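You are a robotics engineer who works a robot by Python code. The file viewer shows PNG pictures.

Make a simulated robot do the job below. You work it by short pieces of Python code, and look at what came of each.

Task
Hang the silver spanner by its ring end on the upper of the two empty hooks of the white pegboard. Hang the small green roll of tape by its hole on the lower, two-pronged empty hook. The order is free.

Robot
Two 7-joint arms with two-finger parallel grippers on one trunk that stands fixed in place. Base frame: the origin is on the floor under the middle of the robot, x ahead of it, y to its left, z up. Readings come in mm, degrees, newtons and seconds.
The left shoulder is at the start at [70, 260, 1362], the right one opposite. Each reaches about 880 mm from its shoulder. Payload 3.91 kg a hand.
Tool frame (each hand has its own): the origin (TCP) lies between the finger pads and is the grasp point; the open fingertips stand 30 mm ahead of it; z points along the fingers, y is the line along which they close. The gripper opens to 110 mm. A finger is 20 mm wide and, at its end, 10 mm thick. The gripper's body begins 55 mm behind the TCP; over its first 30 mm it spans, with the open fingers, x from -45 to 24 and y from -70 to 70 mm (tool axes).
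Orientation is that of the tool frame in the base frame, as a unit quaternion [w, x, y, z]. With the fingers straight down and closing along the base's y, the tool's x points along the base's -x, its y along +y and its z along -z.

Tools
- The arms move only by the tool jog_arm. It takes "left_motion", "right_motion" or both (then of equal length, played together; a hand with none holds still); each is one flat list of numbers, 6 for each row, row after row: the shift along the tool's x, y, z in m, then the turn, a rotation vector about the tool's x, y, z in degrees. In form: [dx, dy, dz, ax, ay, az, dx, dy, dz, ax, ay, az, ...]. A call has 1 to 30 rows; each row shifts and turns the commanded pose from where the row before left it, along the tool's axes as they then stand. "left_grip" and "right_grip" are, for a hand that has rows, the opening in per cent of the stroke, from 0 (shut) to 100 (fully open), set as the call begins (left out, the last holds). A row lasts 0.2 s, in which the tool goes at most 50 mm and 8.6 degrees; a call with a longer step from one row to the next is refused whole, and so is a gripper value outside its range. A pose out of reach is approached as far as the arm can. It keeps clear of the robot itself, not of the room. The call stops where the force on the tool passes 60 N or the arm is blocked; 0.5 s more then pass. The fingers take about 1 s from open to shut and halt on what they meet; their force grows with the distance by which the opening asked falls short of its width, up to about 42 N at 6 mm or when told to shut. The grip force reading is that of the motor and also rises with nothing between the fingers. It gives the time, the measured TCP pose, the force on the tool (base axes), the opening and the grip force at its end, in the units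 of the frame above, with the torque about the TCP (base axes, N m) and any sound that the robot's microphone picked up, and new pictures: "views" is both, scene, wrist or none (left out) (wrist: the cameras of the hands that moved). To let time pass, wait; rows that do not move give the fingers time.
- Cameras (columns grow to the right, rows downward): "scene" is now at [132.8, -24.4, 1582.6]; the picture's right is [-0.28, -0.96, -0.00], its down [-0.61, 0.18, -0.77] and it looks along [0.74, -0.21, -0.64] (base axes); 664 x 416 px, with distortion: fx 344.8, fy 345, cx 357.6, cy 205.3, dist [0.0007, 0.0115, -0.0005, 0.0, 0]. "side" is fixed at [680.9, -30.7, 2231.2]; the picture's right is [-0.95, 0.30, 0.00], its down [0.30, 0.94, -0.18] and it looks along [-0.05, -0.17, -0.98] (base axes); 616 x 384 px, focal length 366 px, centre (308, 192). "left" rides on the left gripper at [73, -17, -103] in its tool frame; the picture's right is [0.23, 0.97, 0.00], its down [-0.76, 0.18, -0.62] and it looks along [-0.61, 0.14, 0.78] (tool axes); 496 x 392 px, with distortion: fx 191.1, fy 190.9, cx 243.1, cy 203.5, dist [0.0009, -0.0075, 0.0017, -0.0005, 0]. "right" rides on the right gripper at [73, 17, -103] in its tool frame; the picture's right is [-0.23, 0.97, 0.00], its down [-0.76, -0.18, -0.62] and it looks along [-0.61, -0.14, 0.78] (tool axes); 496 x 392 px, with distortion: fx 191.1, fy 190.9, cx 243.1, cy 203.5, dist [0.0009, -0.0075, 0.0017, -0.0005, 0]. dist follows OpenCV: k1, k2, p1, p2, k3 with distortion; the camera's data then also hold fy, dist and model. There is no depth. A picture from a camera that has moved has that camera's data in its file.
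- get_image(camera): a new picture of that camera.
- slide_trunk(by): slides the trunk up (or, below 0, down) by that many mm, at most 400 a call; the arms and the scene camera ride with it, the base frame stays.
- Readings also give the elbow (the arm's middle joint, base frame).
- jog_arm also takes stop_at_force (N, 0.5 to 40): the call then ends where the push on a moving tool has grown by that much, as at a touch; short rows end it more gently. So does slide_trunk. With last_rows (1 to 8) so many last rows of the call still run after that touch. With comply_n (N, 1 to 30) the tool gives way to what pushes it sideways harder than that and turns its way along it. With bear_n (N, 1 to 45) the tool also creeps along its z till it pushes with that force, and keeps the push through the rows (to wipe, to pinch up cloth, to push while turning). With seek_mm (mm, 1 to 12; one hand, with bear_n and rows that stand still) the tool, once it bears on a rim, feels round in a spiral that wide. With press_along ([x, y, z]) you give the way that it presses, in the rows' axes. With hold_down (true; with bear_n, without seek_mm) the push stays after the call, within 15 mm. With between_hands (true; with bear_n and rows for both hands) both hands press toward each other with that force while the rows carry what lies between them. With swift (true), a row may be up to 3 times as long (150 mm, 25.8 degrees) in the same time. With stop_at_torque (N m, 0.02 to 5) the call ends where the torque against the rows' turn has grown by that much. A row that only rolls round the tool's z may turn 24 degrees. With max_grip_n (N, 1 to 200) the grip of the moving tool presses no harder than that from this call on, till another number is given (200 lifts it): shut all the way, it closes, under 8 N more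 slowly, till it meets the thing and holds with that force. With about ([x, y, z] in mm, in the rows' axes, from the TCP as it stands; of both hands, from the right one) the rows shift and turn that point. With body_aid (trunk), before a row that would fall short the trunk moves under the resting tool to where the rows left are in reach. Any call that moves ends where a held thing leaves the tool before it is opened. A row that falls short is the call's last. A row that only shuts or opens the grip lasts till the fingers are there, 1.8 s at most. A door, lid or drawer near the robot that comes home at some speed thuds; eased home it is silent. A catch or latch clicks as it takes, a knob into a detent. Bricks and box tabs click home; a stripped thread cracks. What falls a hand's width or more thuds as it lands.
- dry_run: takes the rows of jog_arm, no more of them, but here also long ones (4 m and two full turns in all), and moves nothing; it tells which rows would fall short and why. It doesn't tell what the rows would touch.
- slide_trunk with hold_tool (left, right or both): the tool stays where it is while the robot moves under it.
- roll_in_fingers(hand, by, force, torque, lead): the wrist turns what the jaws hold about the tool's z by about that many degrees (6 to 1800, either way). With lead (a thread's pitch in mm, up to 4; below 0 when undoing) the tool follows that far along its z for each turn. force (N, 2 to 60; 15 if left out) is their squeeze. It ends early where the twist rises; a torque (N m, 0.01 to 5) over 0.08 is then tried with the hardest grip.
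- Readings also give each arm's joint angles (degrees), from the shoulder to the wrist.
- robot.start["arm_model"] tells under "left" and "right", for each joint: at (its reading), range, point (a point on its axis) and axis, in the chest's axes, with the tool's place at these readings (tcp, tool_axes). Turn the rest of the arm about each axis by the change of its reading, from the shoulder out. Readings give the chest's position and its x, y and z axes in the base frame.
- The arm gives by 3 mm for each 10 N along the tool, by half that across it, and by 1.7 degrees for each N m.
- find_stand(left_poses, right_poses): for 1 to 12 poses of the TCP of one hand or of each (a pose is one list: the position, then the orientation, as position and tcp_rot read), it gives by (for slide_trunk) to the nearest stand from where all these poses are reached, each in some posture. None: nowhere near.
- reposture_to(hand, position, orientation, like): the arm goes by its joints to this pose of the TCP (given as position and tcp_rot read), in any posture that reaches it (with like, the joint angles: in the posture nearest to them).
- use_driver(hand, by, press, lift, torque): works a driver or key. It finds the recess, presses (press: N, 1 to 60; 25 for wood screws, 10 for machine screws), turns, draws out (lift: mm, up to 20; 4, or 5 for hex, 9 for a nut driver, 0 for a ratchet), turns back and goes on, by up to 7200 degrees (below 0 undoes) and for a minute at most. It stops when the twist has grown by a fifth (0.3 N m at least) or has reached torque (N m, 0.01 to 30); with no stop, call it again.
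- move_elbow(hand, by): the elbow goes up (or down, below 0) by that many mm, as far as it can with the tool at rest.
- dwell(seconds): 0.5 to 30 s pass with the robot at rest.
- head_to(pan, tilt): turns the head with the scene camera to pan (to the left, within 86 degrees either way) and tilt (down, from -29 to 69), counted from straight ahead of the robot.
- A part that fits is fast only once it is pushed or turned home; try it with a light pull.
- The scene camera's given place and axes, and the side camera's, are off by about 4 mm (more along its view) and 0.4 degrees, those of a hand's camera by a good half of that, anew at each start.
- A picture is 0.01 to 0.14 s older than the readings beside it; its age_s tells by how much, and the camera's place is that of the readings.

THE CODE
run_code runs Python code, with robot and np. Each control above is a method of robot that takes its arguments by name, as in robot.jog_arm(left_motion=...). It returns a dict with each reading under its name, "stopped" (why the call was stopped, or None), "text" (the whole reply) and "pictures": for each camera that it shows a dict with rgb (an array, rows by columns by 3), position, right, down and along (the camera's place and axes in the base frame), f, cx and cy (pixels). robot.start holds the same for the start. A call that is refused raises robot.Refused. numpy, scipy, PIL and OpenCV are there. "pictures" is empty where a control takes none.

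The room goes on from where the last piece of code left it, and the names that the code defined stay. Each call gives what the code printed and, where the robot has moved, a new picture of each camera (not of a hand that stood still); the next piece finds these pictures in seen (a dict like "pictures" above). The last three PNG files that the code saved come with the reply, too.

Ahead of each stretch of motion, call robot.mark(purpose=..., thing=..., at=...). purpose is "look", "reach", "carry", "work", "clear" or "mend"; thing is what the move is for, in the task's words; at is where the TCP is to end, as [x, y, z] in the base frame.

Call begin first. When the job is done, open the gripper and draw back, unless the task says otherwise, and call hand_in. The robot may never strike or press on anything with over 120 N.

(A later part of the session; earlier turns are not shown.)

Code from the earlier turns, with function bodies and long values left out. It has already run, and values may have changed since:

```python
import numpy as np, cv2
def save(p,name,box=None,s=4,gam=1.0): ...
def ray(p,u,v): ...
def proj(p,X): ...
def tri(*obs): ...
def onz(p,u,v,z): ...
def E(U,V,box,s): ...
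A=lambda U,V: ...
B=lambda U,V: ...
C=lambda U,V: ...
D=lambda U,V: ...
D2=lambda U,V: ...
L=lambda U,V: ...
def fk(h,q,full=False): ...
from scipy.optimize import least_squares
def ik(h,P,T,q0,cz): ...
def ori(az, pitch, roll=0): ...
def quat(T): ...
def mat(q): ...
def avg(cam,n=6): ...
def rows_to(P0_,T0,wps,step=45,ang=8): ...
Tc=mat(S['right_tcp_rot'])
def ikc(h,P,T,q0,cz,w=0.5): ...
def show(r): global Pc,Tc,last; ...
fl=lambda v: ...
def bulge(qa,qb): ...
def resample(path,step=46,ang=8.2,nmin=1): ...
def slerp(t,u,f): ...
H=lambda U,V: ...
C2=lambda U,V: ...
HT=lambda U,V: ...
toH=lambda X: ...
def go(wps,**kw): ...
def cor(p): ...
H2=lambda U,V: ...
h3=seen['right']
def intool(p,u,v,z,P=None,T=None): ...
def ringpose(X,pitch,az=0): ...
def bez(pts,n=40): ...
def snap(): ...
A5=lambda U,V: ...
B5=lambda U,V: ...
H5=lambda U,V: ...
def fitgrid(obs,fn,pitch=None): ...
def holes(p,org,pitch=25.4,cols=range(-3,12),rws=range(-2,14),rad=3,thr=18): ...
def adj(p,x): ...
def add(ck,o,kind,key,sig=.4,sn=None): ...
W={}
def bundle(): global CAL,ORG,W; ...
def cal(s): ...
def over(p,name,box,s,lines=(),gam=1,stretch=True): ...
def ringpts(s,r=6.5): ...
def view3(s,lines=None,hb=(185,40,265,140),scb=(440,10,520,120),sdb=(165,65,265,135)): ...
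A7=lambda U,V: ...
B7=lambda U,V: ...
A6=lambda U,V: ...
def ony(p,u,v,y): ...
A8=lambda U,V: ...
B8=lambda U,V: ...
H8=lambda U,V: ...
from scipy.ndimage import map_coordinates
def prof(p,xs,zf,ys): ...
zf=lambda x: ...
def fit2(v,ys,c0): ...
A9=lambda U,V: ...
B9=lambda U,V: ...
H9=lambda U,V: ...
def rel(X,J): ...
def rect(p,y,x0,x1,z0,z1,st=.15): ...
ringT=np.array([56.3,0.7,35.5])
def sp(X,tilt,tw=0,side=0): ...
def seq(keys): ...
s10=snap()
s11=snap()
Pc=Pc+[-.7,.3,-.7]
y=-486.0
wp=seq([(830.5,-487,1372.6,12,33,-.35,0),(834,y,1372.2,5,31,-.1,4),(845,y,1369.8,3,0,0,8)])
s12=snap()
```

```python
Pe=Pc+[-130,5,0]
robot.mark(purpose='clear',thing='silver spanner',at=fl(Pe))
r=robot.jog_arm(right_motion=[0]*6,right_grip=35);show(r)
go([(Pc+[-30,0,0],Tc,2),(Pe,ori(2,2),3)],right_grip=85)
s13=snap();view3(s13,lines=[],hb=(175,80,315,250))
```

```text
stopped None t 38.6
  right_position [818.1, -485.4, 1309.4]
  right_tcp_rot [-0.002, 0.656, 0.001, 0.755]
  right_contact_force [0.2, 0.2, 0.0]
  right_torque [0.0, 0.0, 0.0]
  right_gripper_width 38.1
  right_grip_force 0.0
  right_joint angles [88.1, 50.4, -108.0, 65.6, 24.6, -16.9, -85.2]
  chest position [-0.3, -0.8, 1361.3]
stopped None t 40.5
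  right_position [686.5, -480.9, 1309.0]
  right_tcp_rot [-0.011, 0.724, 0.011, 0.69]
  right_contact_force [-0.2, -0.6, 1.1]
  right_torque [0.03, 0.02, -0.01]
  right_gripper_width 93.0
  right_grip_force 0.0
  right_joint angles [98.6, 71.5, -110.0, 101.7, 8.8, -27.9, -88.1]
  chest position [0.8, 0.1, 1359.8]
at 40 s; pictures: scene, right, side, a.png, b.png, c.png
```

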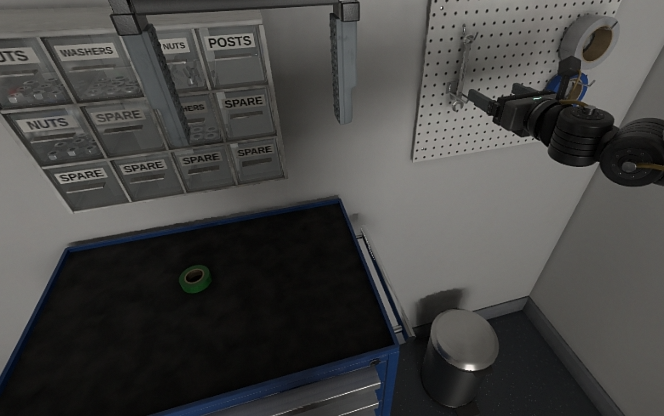

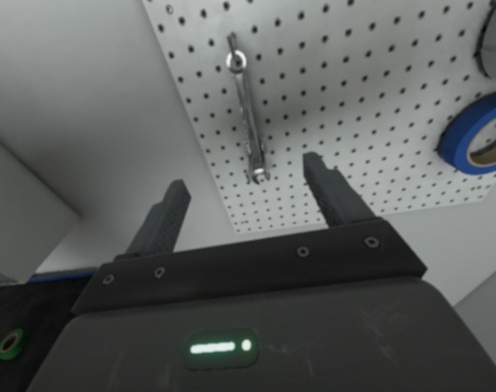

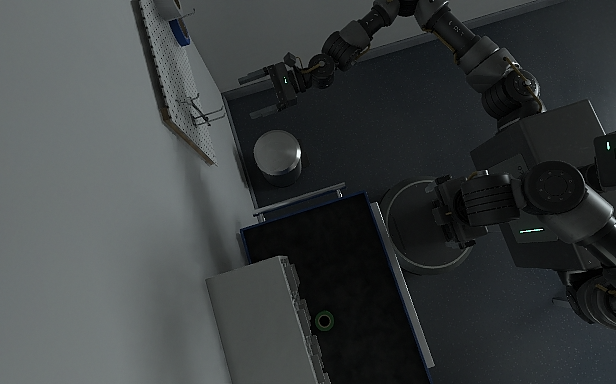

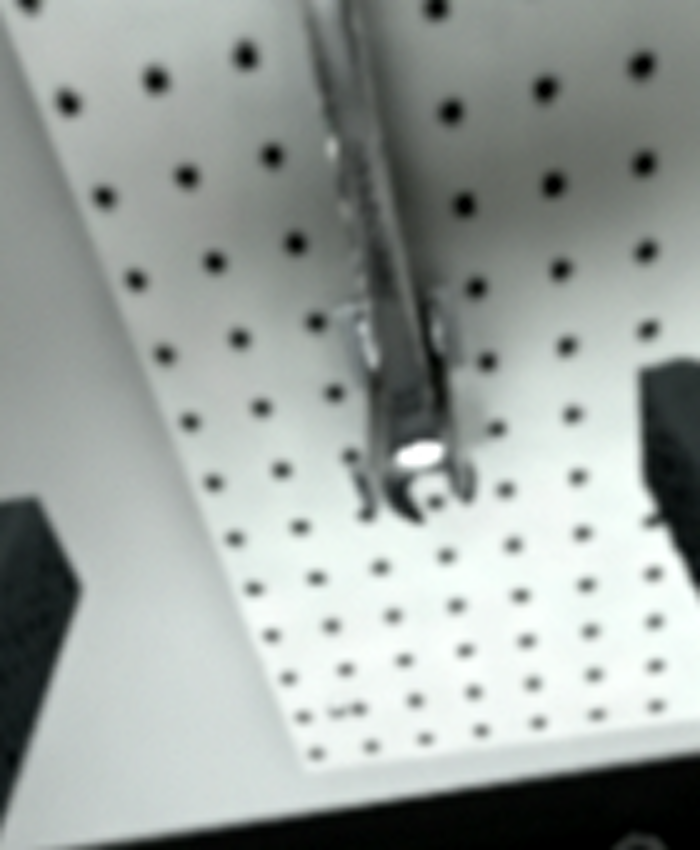

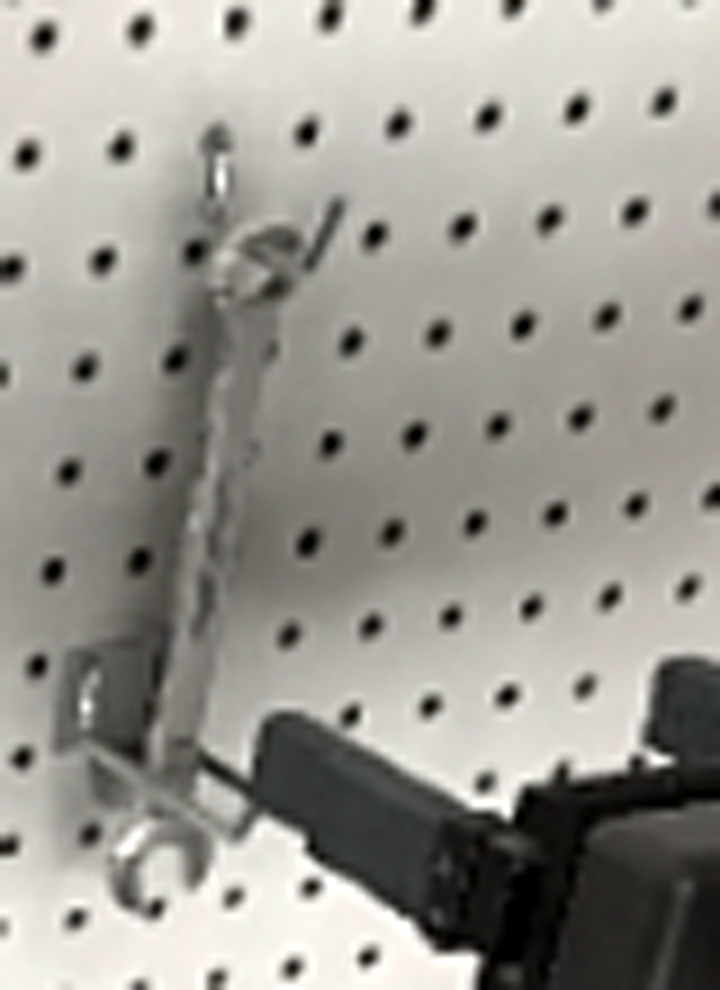

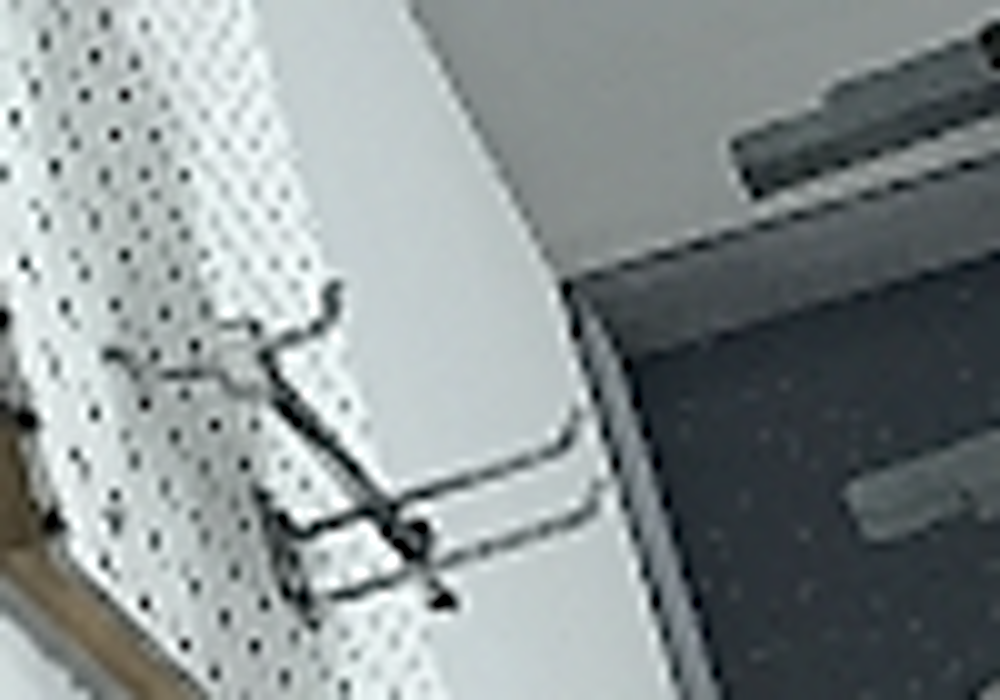

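```python
c13=cal(s13)
def circ(c,r,n=16,Rm=np.eye(3)):
    a=np.linspace(0,2*np.pi,n,endpoint=False);return np.array(c)+np.c_[r*np.cos(a),r*np.sin(a),0*a]@Rm.T
tc=np.array([692.3,185,979.])
ln=[(circ(tc,32),(255,0,0)),(circ(tc,16),(255,255,0)),(circ(tc-[0,0,19],32),(0,128,255))]
over(c13['sc'],'a.png',(170,258,222,302),16,ln,.8);over(c13['sd'],'b.png',(308,305,342,338),20,ln,.8);over(adj(h3,CAL['h']),'c.png',(15,260,95,320),11,ln,.8)
def tapegrasp(c,az,p,low=3):
    T=ori(az,p);d=np.array([np.cos(np.radians(az)),np.sin(np.radians(az)),0])
    corner=np.array([c[0],c[1],960+low])+d*1
    return corner-T@np.array([-10,0,30]),T
Gt,Tt=tapegrasp(tc,35,48);dt=np.array([np.cos(np.radians(35)),np.sin(np.radians(35)),0]);print(Gt)
tapeT=Tt.T@(tc-[0,0,9.5]-Gt);print(tapeT)
def tp(X,beta): T=ori(0,beta-42);return np.array(X,float)-T@tapeT,T
plan=[(np.array([600,-150,1080.]),ori(20,30)),(Gt-dt*70+[0,0,60],Tt),(Gt,Tt),tp([740,-485,1290],35),tp([785,-485,1260],38),tp([812,-485,1241],3)]
for cz in (1220,1180,1140,1100):
    q=np.array(last['right_joint angles']);print(cz)
    for P,T in plan:
        q,e=ikc('right',P,T,q,cz);js=fk('right',q,1)[2];print('  ',q,round(e,1),js[3],js[4])
```

```text
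[682.8 178.3 992. ]
[-6.4  0.  24.5]
1220
   [ 94.6  39.6 -92.7 123.3 -52.8 -48.4 -41.9] 0.0 [ 380.3 -477.1   23.7] [ 437.1 -250.1   18.2]
   [ 98.2  -5.2 -95.2  76.9 -56.8 -21.3 -46.2] 0.0 [ 440.5 -195.    50.7] [505.3  29.6  40. ]
   [ 81.7 -14.7 -77.3  47.  -51.9 -29.4 -81. ] 0.0 [ 425.3 -134.5  -44.9] [566.8  51.6 -32.7]
   [  59.4   58.9  -32.1   95.1  -16.7  -29.  -108.5] 0.0 [ 263.5 -575.6  -83.5] [ 460.5 -520.2   30.1]
   [  74.5   59.4  -58.9   85.3   -8.4  -24.  -101.9] 0.0 [ 281.8 -572.1  -41.9] [ 500.3 -515.4   20. ]
   [  63.5   41.   -64.1   54.6   44.8    6.7 -110.8] 0.0 [ 347.7 -487.3 -123.2] [ 579.4 -476.1 -155. ]
1180
   [104.4  38.4 -97.3 123.8 -55.2 -43.1 -34.6] 0.0 [ 376.5 -470.8   74.9] [ 430.2 -243.4   61.2]
   [104.4  -5.6 -97.   77.1 -57.  -15.7 -42.5] 0.0 [ 432.6 -192.5   89.7] [498.   32.   79.1]
   [ 88.6 -15.  -82.5  47.9 -54.9 -23.1 -72.6] 0.0 [ 427.4 -132.5   -4.2] [561.8  58.5  12.3]
   [ 82.8  65.3 -61.6  93.8 -13.3 -27.7 -95.4] 0.0 [ 253.2 -592.3   -7.8] [ 458.5 -520.4   78.5]
   [ 84.3  59.9 -66.1  84.1 -12.1 -23.9 -97. ] 0.0 [ 284.6 -572.9   -8.5] [ 500.1 -515.7   62.7]
   [  68.3   43.5  -67.7   57.8   42.9    2.3 -109.8] 0.0 [ 347.8 -499.3  -97.7] [ 580.4 -481.6 -117. ]
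1140
   [112.1  37.6 -99.4 123.4 -56.8 -37.4 -30.2] 0.0 [ 366.8 -466.3  115.6] [ 422.5 -239.4  101.1]
   [110.1  -6.  -98.1  76.2 -57.2 -10.1 -40.2] 0.0 [ 421.7 -189.9  124.3] [490.9  33.6 116.9]
   [ 95.6 -15.5 -87.8  48.1 -56.4 -15.8 -65.7] 0.0 [ 424.3 -128.8   36. ] [554.2  65.1  54.5]
   [ 88.8  63.7 -61.1  91.4 -20.  -27.2 -93.5] 0.0 [ 261.9 -587.2   11.4] [ 458.1 -520.   119.7]
   [ 89.4  58.5 -65.2  81.9 -18.1 -23.6 -95.7] 0.0 [ 291.4 -568.    10.9] [ 499.9 -515.5  103.4]
   [  73.4   45.2  -70.8   59.9   40.4   -1.1 -108.6] 0.0 [ 348.3 -507.6  -72.2] [ 581.3 -485.9  -78.2]
1100
   [ 118.5   37.  -100.1  122.   -58.   -31.4  -27.9] 0.0 [ 354.2 -463.   148.6] [ 414.9 -237.1  139.1]
   [115.3  -6.5 -98.9  74.4 -57.3  -4.5 -39.1] 0.0 [ 408.7 -186.7  155. ] [484.1  34.9 153.9]
   [102.  -16.4 -92.3  47.3 -57.   -8.6 -60.7] 0.0 [ 416.6 -123.5   72.6] [545.8  70.5  94. ]
   [ 96.3  62.  -63.4  88.  -25.3 -26.2 -91.3] 0.0 [ 269.2 -581.    36.3] [ 457.3 -518.7  160.9]
   [ 94.6  56.7 -64.5  78.7 -23.6 -23.  -95. ] 0.0 [ 299.1 -560.9   32.1] [ 499.5 -514.7  143.8]
   [  78.5   46.2  -73.1   60.9   37.3   -3.6 -107.3] 0.0 [ 349.3 -512.5  -47.3] [ 582.  -489.2  -38.9]
at 40 s; pictures: a.png, b.png, c.png
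```

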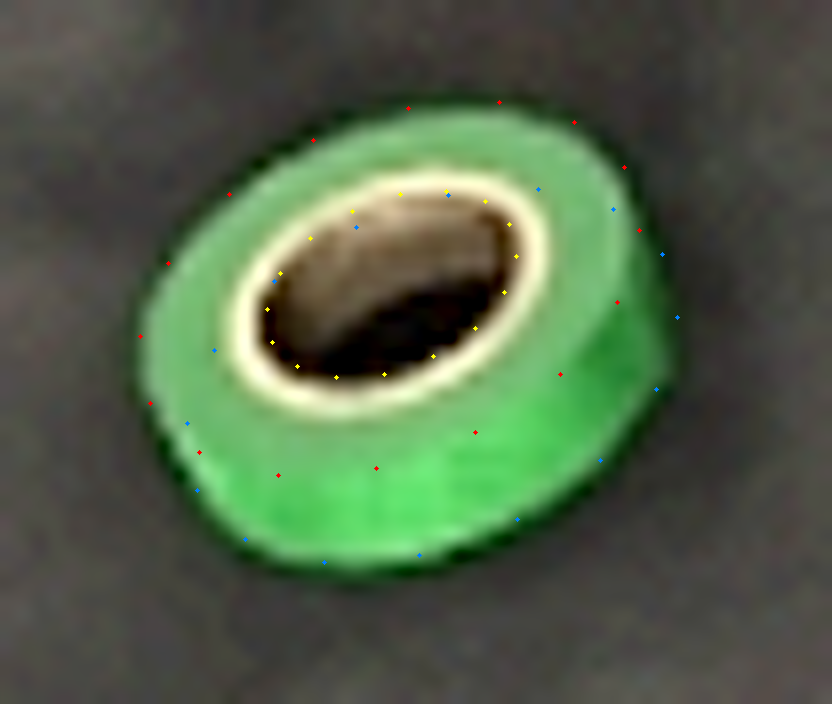

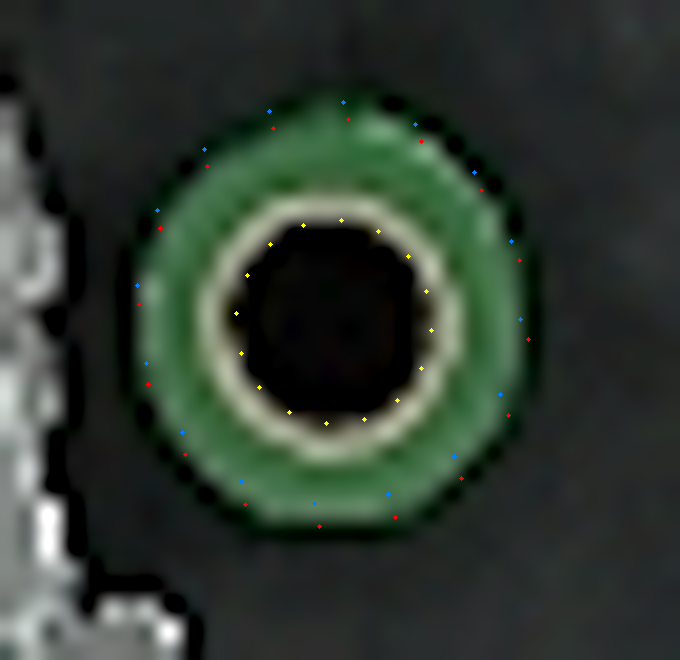

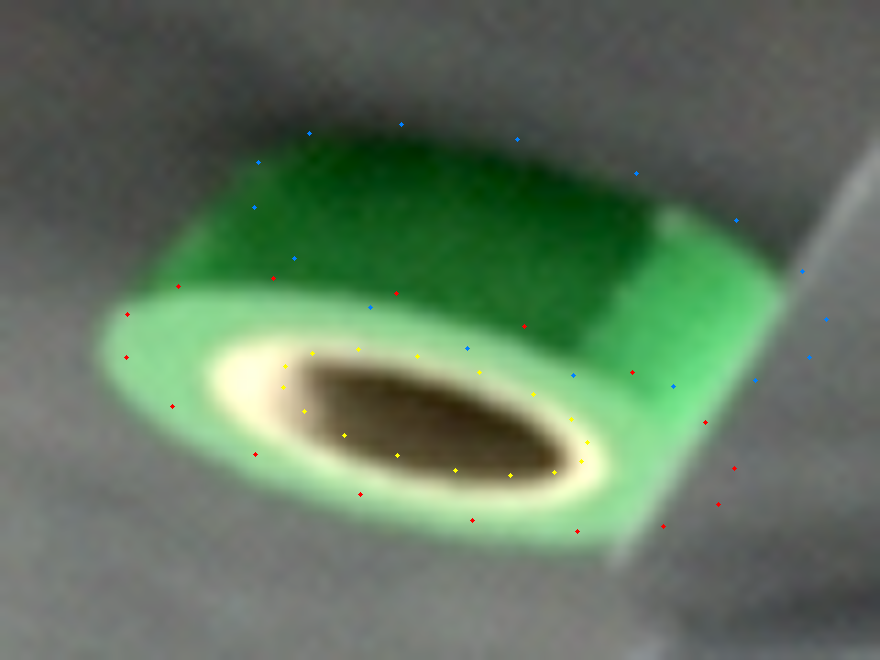

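```python
robot.mark(purpose='reach',thing='small green roll of tape',at=fl(Pc-[0,0,150]))
r=robot.slide_trunk(by=-150);show(r)
Ppg=Gt-dt*62+[0,0,52]
ps=bez([Pc,[650,-330,1090],[590,-20,1060],Ppg])
path=[(p,slerp(Tc,Tt,s)) for p,s in zip(ps,np.linspace(0,1,40))]
wpA=resample(path,step=45,ang=7)
print(len(wpA),robot.dry_run(right_motion=rows_to(Pc,Tc,wpA+[(Gt,Tt,2)]))['text'])
q=np.array(last['right_joint angles']);cz=last['chest position'][2]
def segd(p,a,b): t=np.clip((p-a)@(b-a)/((b-a)@(b-a)),0,1);return np.linalg.norm(p-a-t*(b-a))
def chk(wps,q):
    for P,T,*_ in wps:
        q,e=ik('right',P,T,q,cz);js=fk('right',q,1)[2]
        print(P,'cam',P+T@[73,17,-103],'elb',js[3],'to left fingers',round(min(segd(np.array(f),js[i],js[i+1]) for i in (2,3,4) for f in ([390,-88,93],[390,35,93]))))
chk(wpA+[(Gt,Tt)],q)
```

```text
stopped None t 42.9
  right_position [686.0, -479.9, 1161.1]
  right_tcp_rot [-0.011, 0.724, 0.011, 0.69]
  right_contact_force [-0.3, 0.3, -0.3]
  right_torque [0.03, -0.03, 0.01]
  right_gripper_width 93.0
  right_grip_force 0.1
  right_joint angles [98.4, 71.6, -109.8, 101.8, 8.9, -27.9, -88.2]
  chest position [0.2, -0.1, 1211.4]
15 every row is in reach
[ 677.  -441.3 1144.9] cam [ 584.1 -464.  1229. ] elb [ 224.  -606.6   13.4] to left fingers 404
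[ 668.4 -401.5 1131.4] cam [ 581.1 -426.2 1220.9] elb [ 236.1 -600.8   16.4] to left fingers 374
[ 660.1 -361.1 1119.9] cam [ 578.6 -387.4 1214.2] elb [ 253.  -591.8   20.9] to left fingers 343
[ 652.4 -320.2 1109.8] cam [ 576.5 -347.7 1208.4] elb [ 274.2 -578.7   27.3] to left fingers 312
[ 645.1 -279.  1100.8] cam [ 575.  -307.3 1203.3] elb [ 299.2 -560.3   36. ] to left fingers 281
[ 638.5 -237.4 1092.8] cam [ 574.2 -266.4 1198.8] elb [ 326.7 -535.5   47.2] to left fingers 251
[ 632.6 -195.6 1085.5] cam [ 574.1 -225.  1194.8] elb [ 354.7 -503.6   60.1] to left fingers 223
[ 627.4 -153.6 1078.8] cam [ 575.  -183.2 1191.1] elb [ 380.4 -465.8   72.8] to left fingers 190
[ 623.2 -111.4 1072.7] cam [ 576.9 -140.9 1187.7] elb [ 401.7 -424.8   82.9] to left fingers 154
[ 620.   -69.1 1067.1] cam [ 580.2  -98.2 1184.5] elb [ 417.6 -383.3   89.4] to left fingers 122
[ 618.1  -26.6 1061.9] cam [ 584.9  -55.1 1181.5] elb [ 428.7 -342.9   92.2] to left fingers 103
[ 617.8   16.  1057. ] cam [ 591.5  -11.6 1178.6] elb [ 435.6 -303.7   92. ] to left fingers 95
[ 619.4   58.5 1052.4] cam [ 600.6   32.3 1175.7] elb [ 438.8 -265.    89.5] to left fingers 89
[ 623.8  100.9 1048.1] cam [ 612.9   76.3 1172.6] elb [ 438.3 -225.5   84.9] to left fingers 84
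[ 632.   142.8 1044. ] cam [ 629.7  120.4 1169.4] elb [ 433.2 -182.7   78.5] to left fingers 75
[682.8 178.3 992. ] cam [ 680.5  156.  1117.4] elb [ 422.5 -122.    27.7] to left fingers 79
at 43 s; pictures: scene, right, left, side
```

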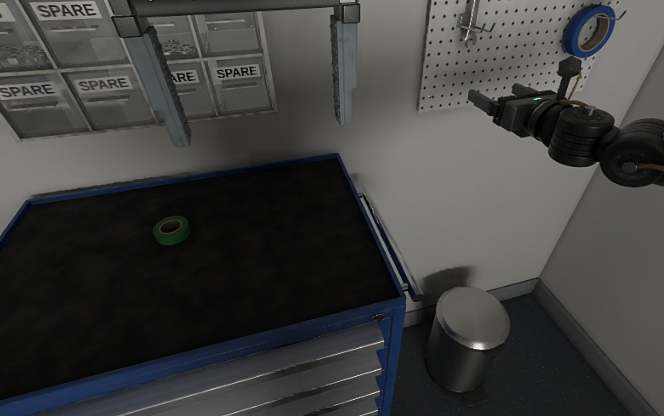

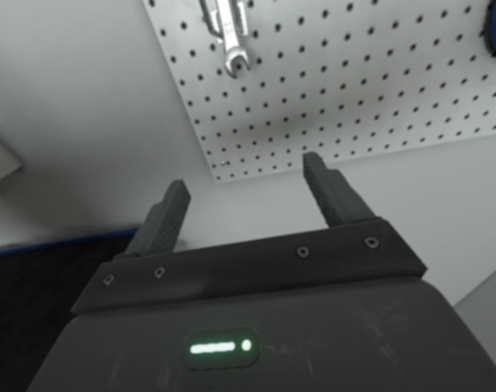

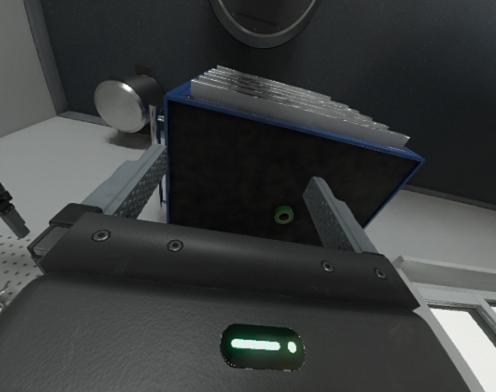

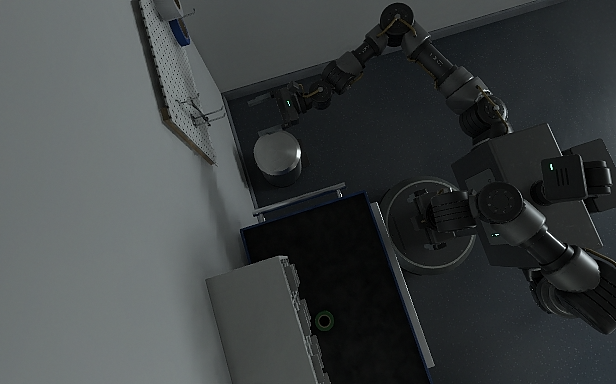

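```python
s14=snap()
robot.mark(purpose='reach',thing='small green roll of tape',at=fl(Ppg))
go(wpA);print(last['right_elbow'],last['left_contact_force'])
s15=snap();c15=cal(s15)
ln=[(circ(tc,31.5),(255,0,0)),(circ(tc,16.5),(255,255,0)),(circ(tc-[0,0,19],31.5),(0,128,255))]
over(c15['h'],'a.png',(150,90,350,240),5,ln,.8);over(c15['sd'],'b.png',(270,200,470,360),5,ln,.8)
```

```text
stopped None t 46.4
  right_position [633.1, 142.9, 1044.6]
  right_tcp_rot [-0.107, 0.891, 0.283, 0.339]
  right_contact_force [0.0, 0.6, 0.2]
  right_torque [-0.05, 0.0, 0.0]
  right_gripper_width 93.0
  right_grip_force 0.1
  right_joint angles [102.9, -6.9, -103.2, 75.7, -51.0, -15.4, -42.4]
  chest position [0.4, 0.8, 1211.4]
[432.0, -186.8, 1289.4] [0.6, -0.2, 0.0]
at 46 s; pictures: scene, right, side, a.png, b.png
```

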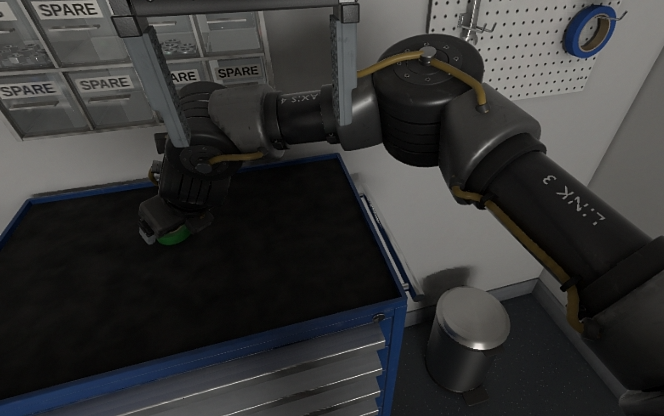

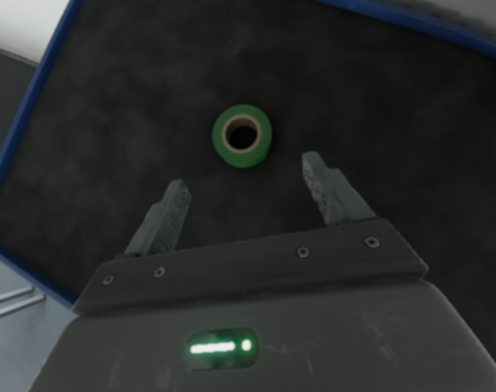

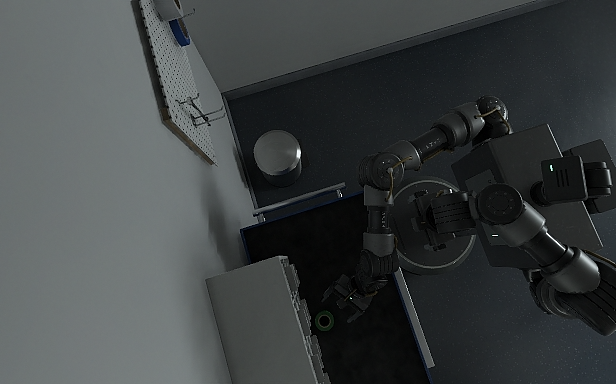

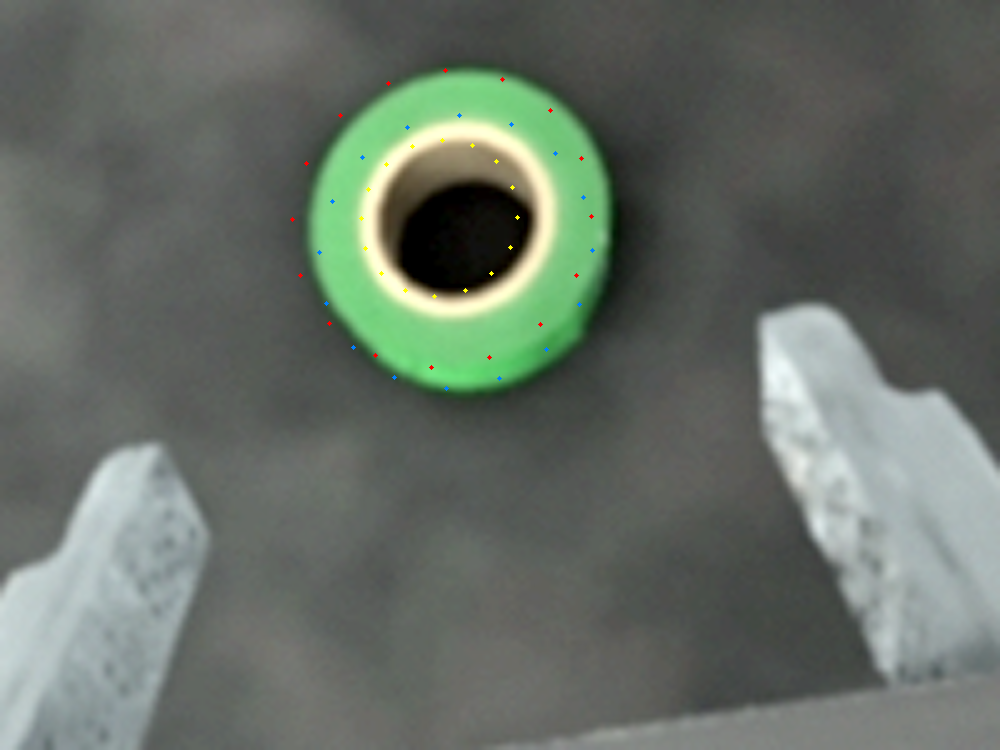

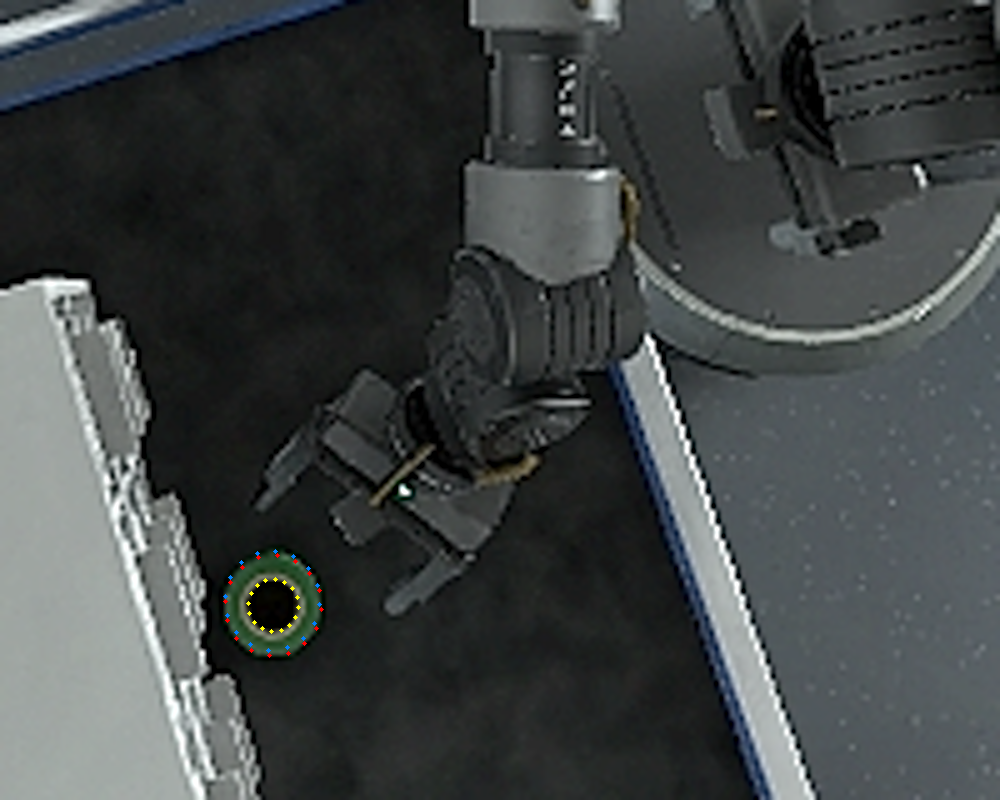

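```python
th=onz(c15['h'],*E(457,216,(150,90),5),979);print(th)
tc2=0.75*th+0.25*tc
Gt,Tt=tapegrasp(tc2,35,48,low=3.5)
robot.mark(purpose='reach',thing='small green roll of tape',at=fl(Gt))
go([(Gt-dt*5+[0,0,14],Tt,3),(Gt,Tt,3)])
s16=snap();c16=cal(s16)
ln=[(circ(tc2,31.5),(255,0,0)),(circ(tc2,16.5),(255,255,0))]
over(c16['h'],'a.png',(140,110,360,260),5,ln,.8)
```

```text
[694.1 181.4 979. ]
stopped None t 48.2
  right_position [682.8, 175.0, 990.1]
  right_tcp_rot [-0.108, 0.889, 0.28, 0.345]
  right_contact_force [0.0, -0.6, 0.3]
  right_torque [-0.04, 0.01, 0.01]
  right_gripper_width 93.0
  right_grip_force 0.1
  right_joint angles [95.3, -15.7, -108.5, 53.1, -42.8, -9.8, -53.1]
  chest position [0.5, 0.6, 1211.4]
at 48 s; pictures: scene, right, side, a.png
```

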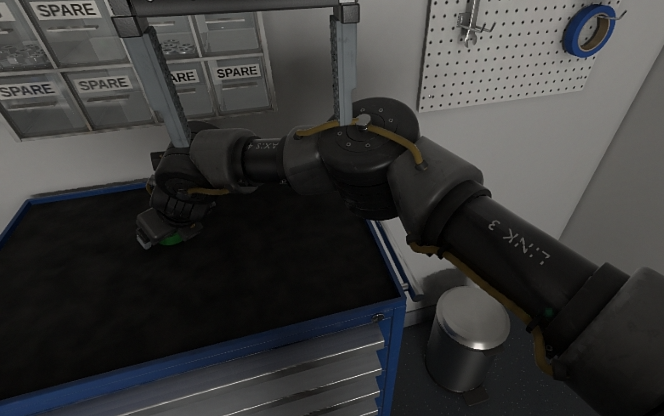

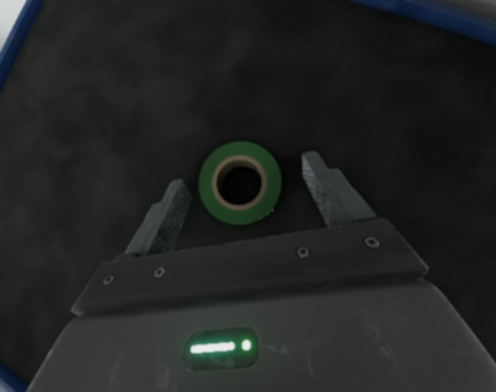

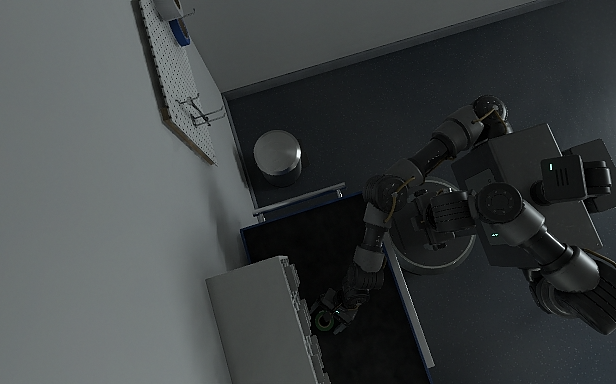

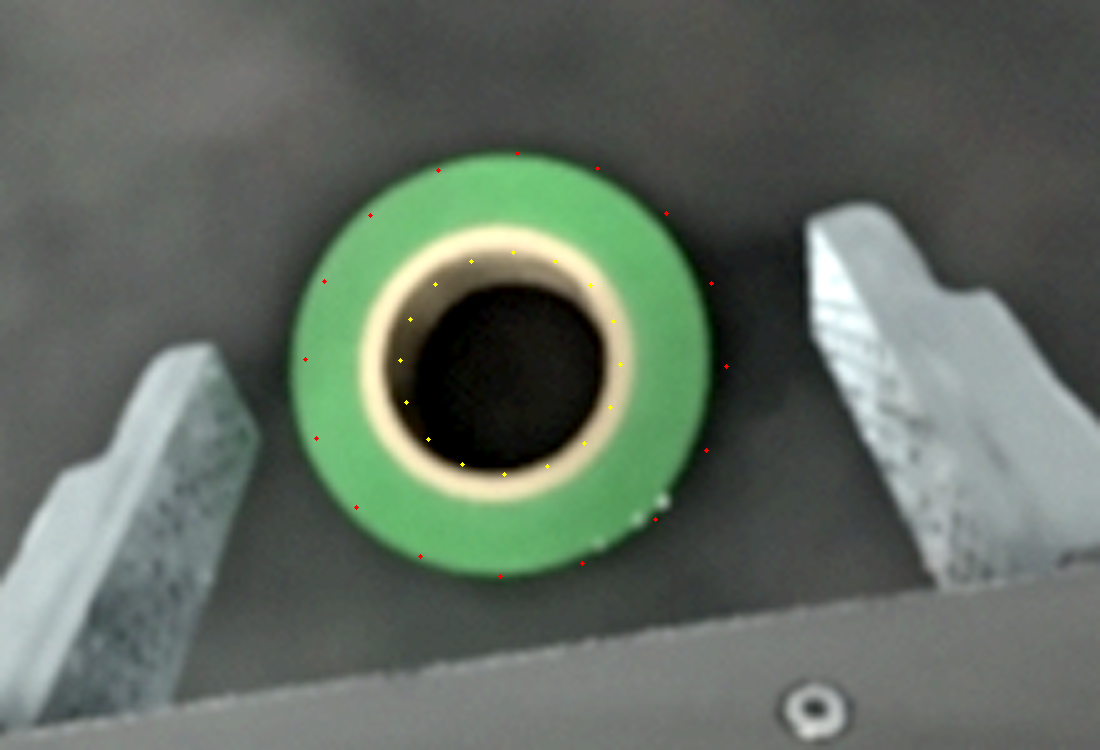

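```python
robot.mark(purpose='reach',thing='small green roll of tape',at=fl(Pc))
r=robot.jog_arm(right_motion=[0]*6,right_grip=0,max_grip_n=25);show(r)
s17=snap();c17=cal(s17)
def edges(p,c0,rmax=60):
    im=p['rgb'].astype(float);gr=im[...,1]-(im[...,0]+im[...,2])/2;red=im[...,0]
    outer=[];core=[]
    for a in np.linspace(0,2*np.pi,48,endpoint=False):
        rr=np.arange(8,rmax,.2);uv=np.array(c0)+rr[:,None]*[np.cos(a),np.sin(a)]
        g=map_coordinates(gr,uv.T[::-1],order=1);m=np.where(g>g.max()*.55)[0];outer.append(uv[m[-1]])
        d=map_coordinates(im[...,1]-red,uv.T[::-1],order=1);k=np.argmin(d[:m[-1]]);j=k+np.argmax(d[k:]>(d[k]+d.max())/2);core.append(uv[j])
    return np.array(outer),np.array(core)
def fitcirc(p,uvs,z):
    X=np.array([onz(p,*u,z) for u in uvs])[:,:2]
    s=least_squares(lambda a:np.linalg.norm(X-a[:2],axis=1)-a[2],[*X.mean(0),20],loss='soft_l1',f_scale=.3);return s.x
o_,k_=edges(c17['h'],(246,181))
fo,fk_=fitcirc(c17['h'],o_,979),fitcirc(c17['h'],k_,979);print(fo,fk_,k_.mean(0))
tapeT=Tc.T@(np.r_[fk_[:2],969.5]-Pc);tapeN=Tc.T@[0,0,-1];print(tapeT,tapeN)
over(c17['h'],'a.png',(140,110,360,260),5,[(circ(np.r_[fk_[:2],979],r_),(255,0,0)) for r_ in (16.5,fk_[2],fo[2])],.8)
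```

```text
stopped None t 50.0
  right_position [682.3, 174.8, 990.6]
  right_tcp_rot [-0.108, 0.889, 0.28, 0.345]
  right_contact_force [1.0, 0.4, 0.7]
  right_torque [-0.01, 0.04, -0.03]
  right_gripper_width 59.7
  right_grip_force 23.0
  right_joint angles [95.4, -15.7, -108.4, 53.0, -42.9, -9.6, -53.1]
  chest position [0.5, 0.7, 1211.4]
[695.2 181.2  30.9] [695.2 181.3  20.7] [243.9 181.2]
[-3.7  2.  25.2] [-0.7 -0.   0.7]
at 50 s; pictures: scene, right, side, a.png
```

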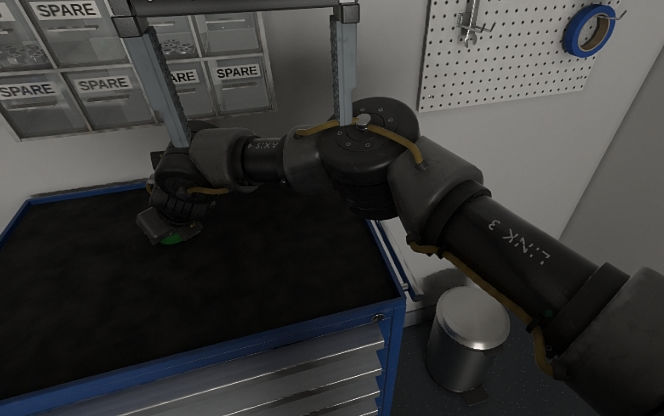

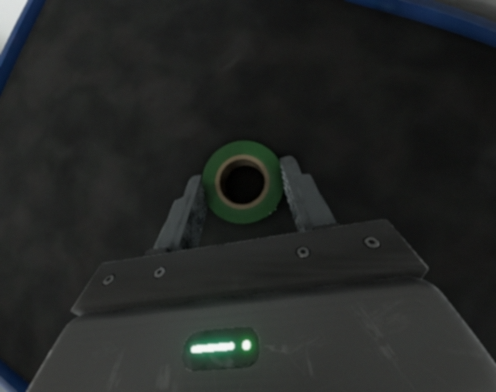

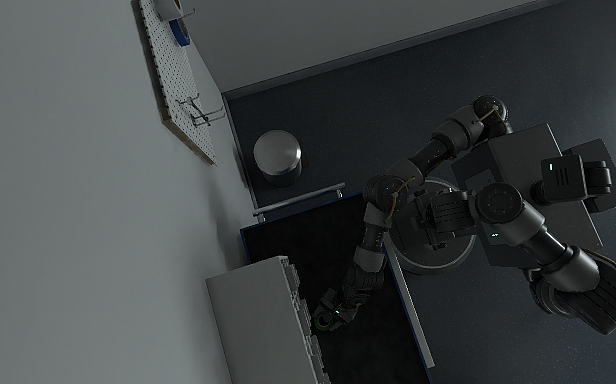

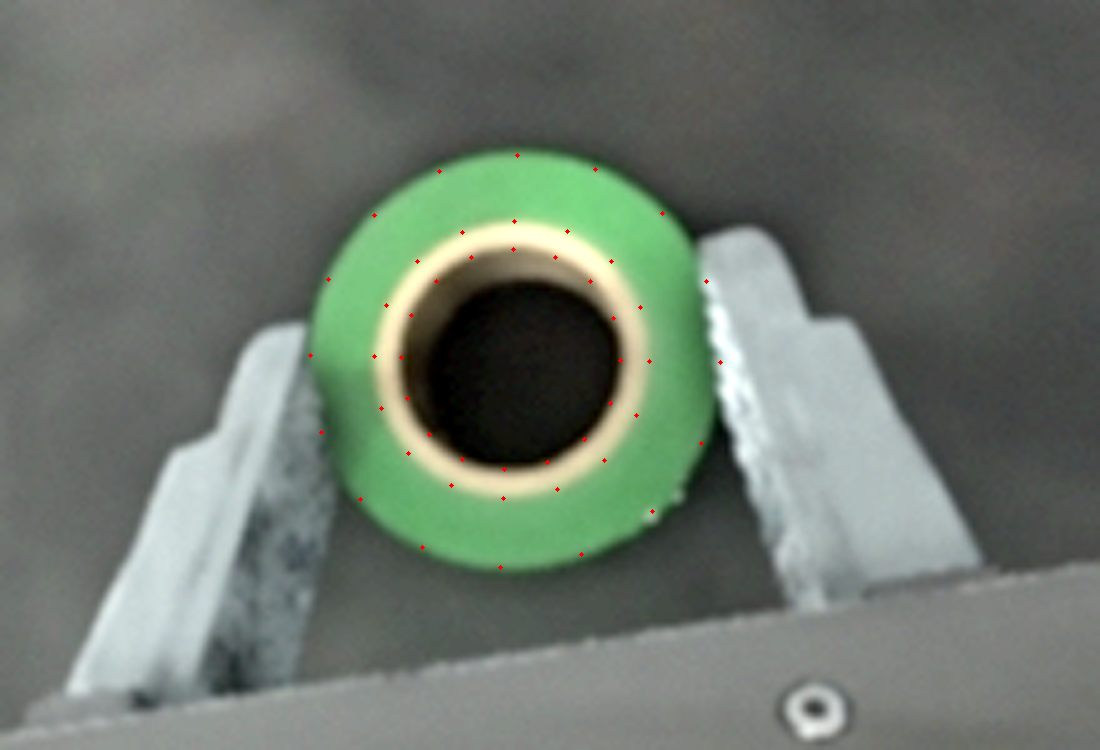

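```python
gam=np.degrees(np.arctan2(-tapeN[0],tapeN[2]));print(gam)
tapeT=np.array([-3.7,1.0,25.2])
def tp(X,beta): T=ori(0,beta-gam);return np.array(X,float)-T@tapeT,T
Pe,Te=tp([764,-485.4,1286],36)
P1=Pc+[0,0,12]-dt*4;P2=Ppg
ps=bez([P2,[590,20,1065],[590,-300,1090],[620,-490,1270],Pe],60)
path=[(p,slerp(Tc,Te,s)) for p,s in zip(ps,np.linspace(0,1,60))]
wp=[(P1,Tc,1),(P2,Tc,3)]+resample(path,step=38,ang=6)
wp[-1]=(Pe,Te,2)
d=robot.dry_run(right_motion=rows_to(Pc,Tc,wp+[(*tp([785,-485,1260],36),1),(*tp([812,-485,1241],3),1)]));print(len(wp),d['text'])
if 'every row' in d['text']:
    robot.mark(purpose='carry',thing='small green roll of tape',at=fl(Pe))
    go(wp)
    def tapelines(s):
        n=s['T']@tapeN;yv=s['T'][:,1];Rm=np.stack([np.cross(yv,n),yv,n],1);c=s['P']+s['T']@tapeT
        return [(np.array([W[k] for k in ('Rtip','Ltip','Rbend','Lbend')]),(255,0,0)),(circ(c-9.5*n,16.5,16,Rm),(255,255,0)),(circ(c+9.5*n,16.5,16,Rm),(0,128,255)),(circ(c-9.5*n,31,16,Rm),(255,0,255))]
    s18=snap();view3(s18,tapelines(s18),hb=(190,125,300,235),scb=(450,0,530,60),sdb=(185,85,260,135))
```

```text
42.39890671115065
22 every row is in reach
stopped None t 55.5
  right_position [739.6, -485.6, 1284.6]
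  right_tcp_rot [0.0, 0.667, 0.001, 0.745]
  right_contact_force [0.1, 0.4, 0.3]
  right_torque [-0.01, 0.0, -0.01]
  right_gripper_width 59.7
  right_grip_force 23.4
  right_joint angles [102.7, 64.4, -99.2, 89.8, 2.2, -25.1, -87.0]
  chest position [0.8, -1.2, 1209.2]
at 56 s; pictures: scene, right, side, a.png, b.png, c.png
```

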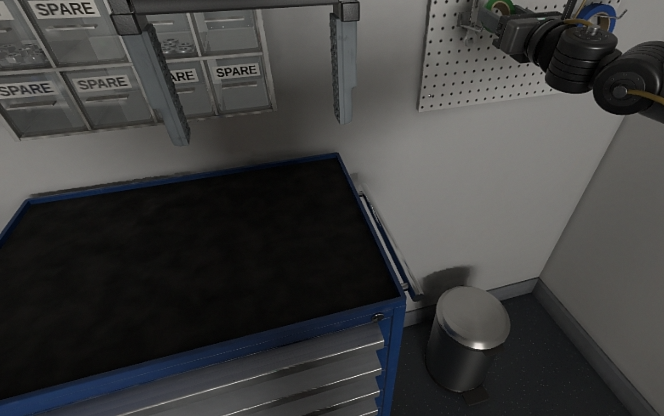

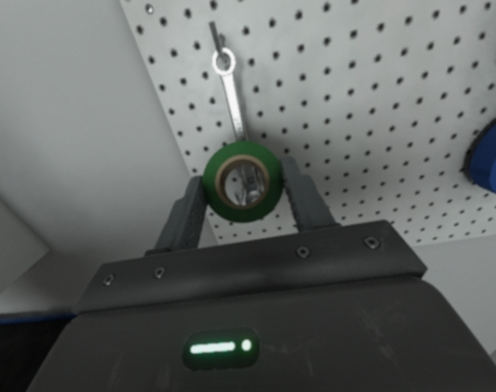

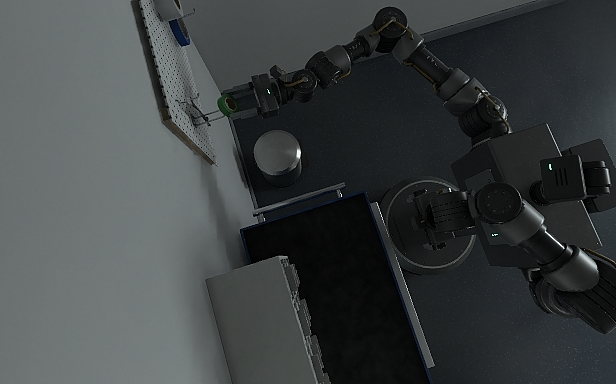

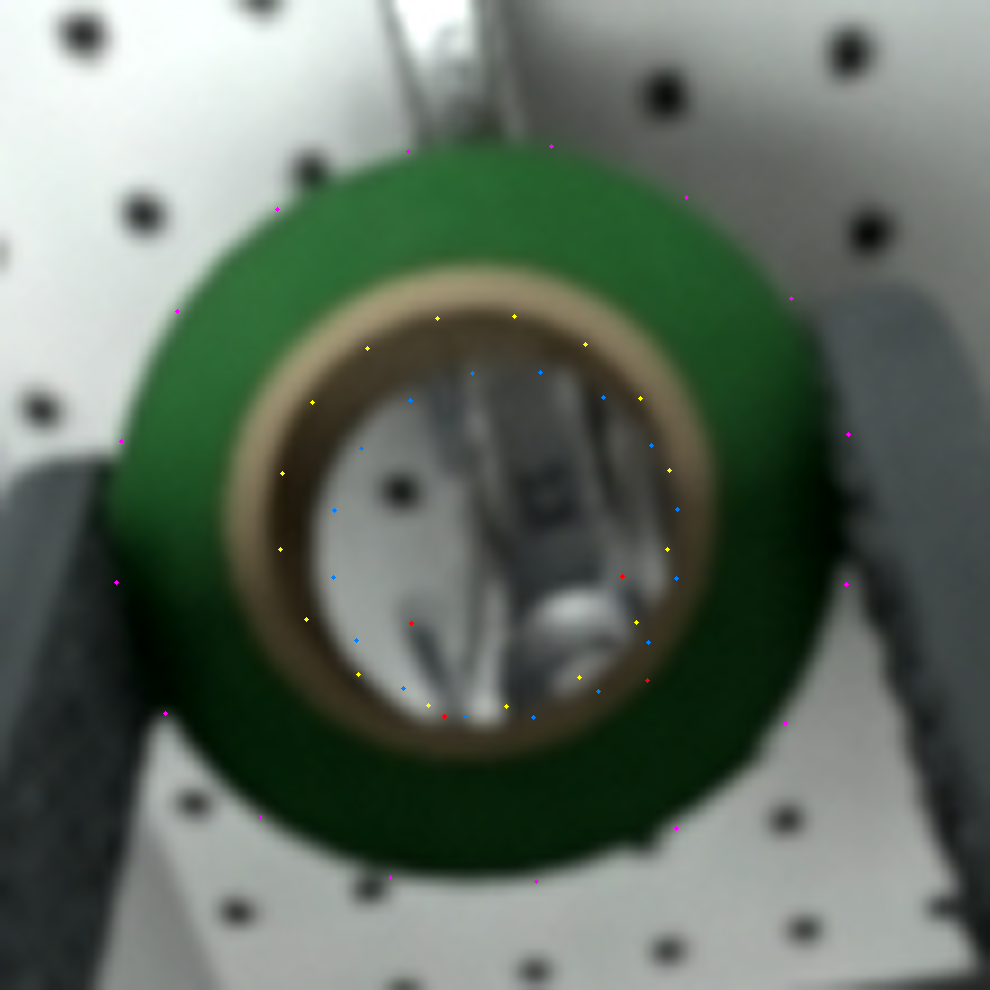

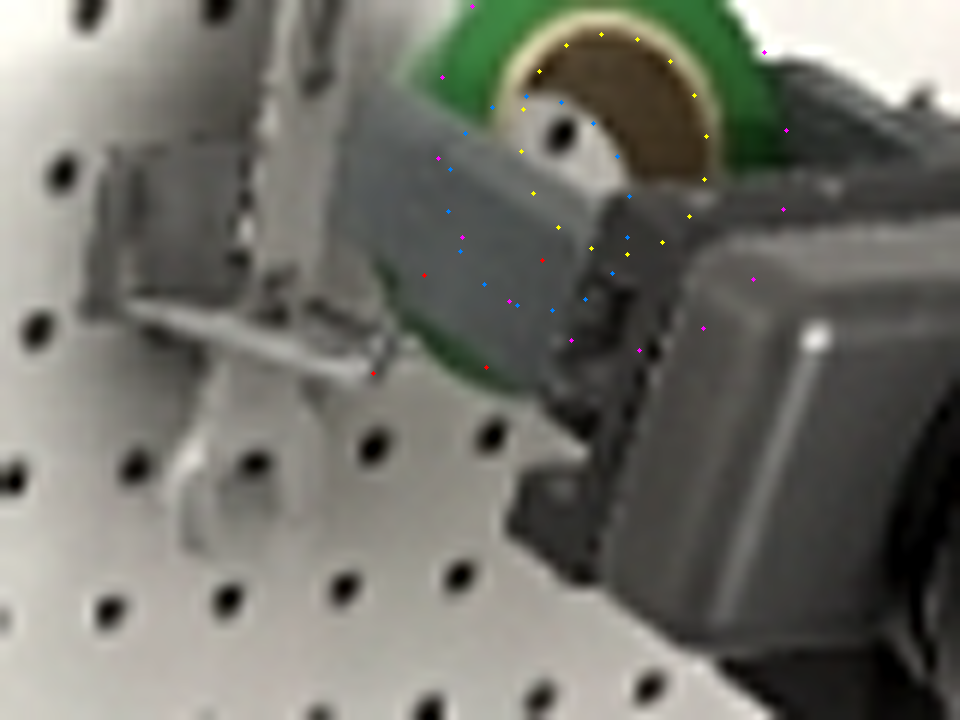

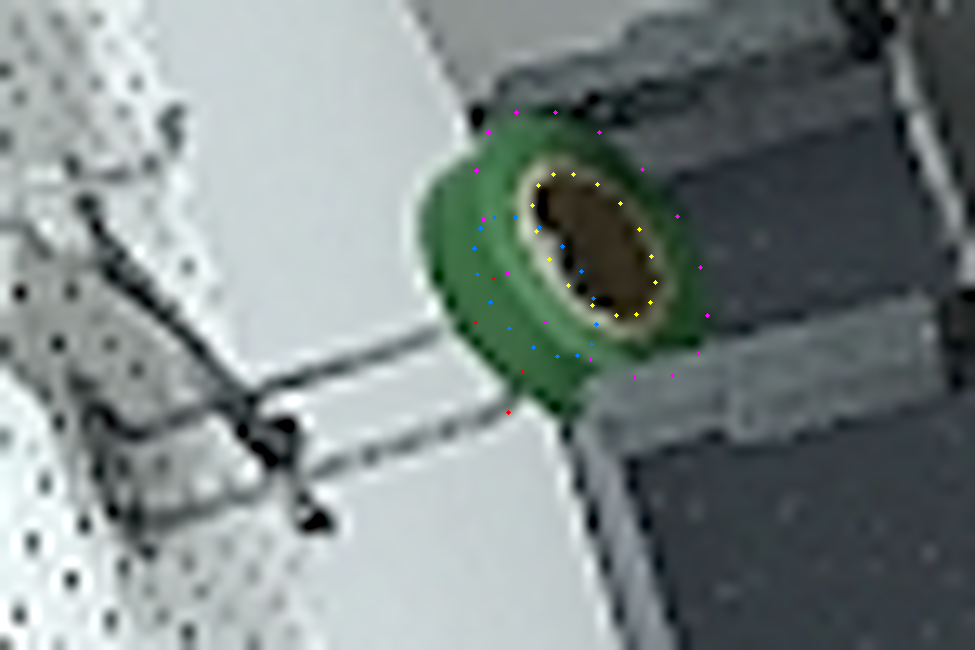

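```python
y=-486.1
keys=[(764,1286,36,0),(777.5,1273,38,4),(785.5,1259.5,36,4),(791.5,1253,28,3),(799,1249,14,4),(810,1243.5,4,3),(810.5,1240,4,2)]
wp=[]
for a,b in zip(keys[:-1],keys[1:]):
    for i in range(1,b[3]+1):
        v=np.array(a[:3],float)+(np.array(b[:3])-np.array(a[:3]))*i/b[3];wp.append((*tp([v[0],y,v[1]],v[2]),1))
robot.mark(purpose='carry',thing='small green roll of tape',at=fl(wp[-1][0]))
go(wp+[wp[-1]]*2,stop_at_force=5)
s19=snap();view3(s19,tapelines(s19),hb=(190,125,300,235),scb=(450,0,530,60),sdb=(185,85,260,135));print(Pc+Tc@tapeT)
```

```text
stopped None t 60.1
  right_position [789.2, -485.0, 1228.4]
  right_tcp_rot [0.001, 0.434, -0.002, 0.901]
  right_contact_force [-0.3, -0.2, 0.3]
  right_torque [0.0, -0.03, -0.03]
  right_gripper_width 59.7
  right_grip_force 23.3
  right_joint angles [76.9, 43.0, -98.9, 50.8, 58.3, -9.7, -92.9]
  chest position [0.6, -1.1, 1209.3]
[ 811.2 -486.1 1241.2]
at 60 s; pictures: scene, right, side, a.png, b.png, c.png
```

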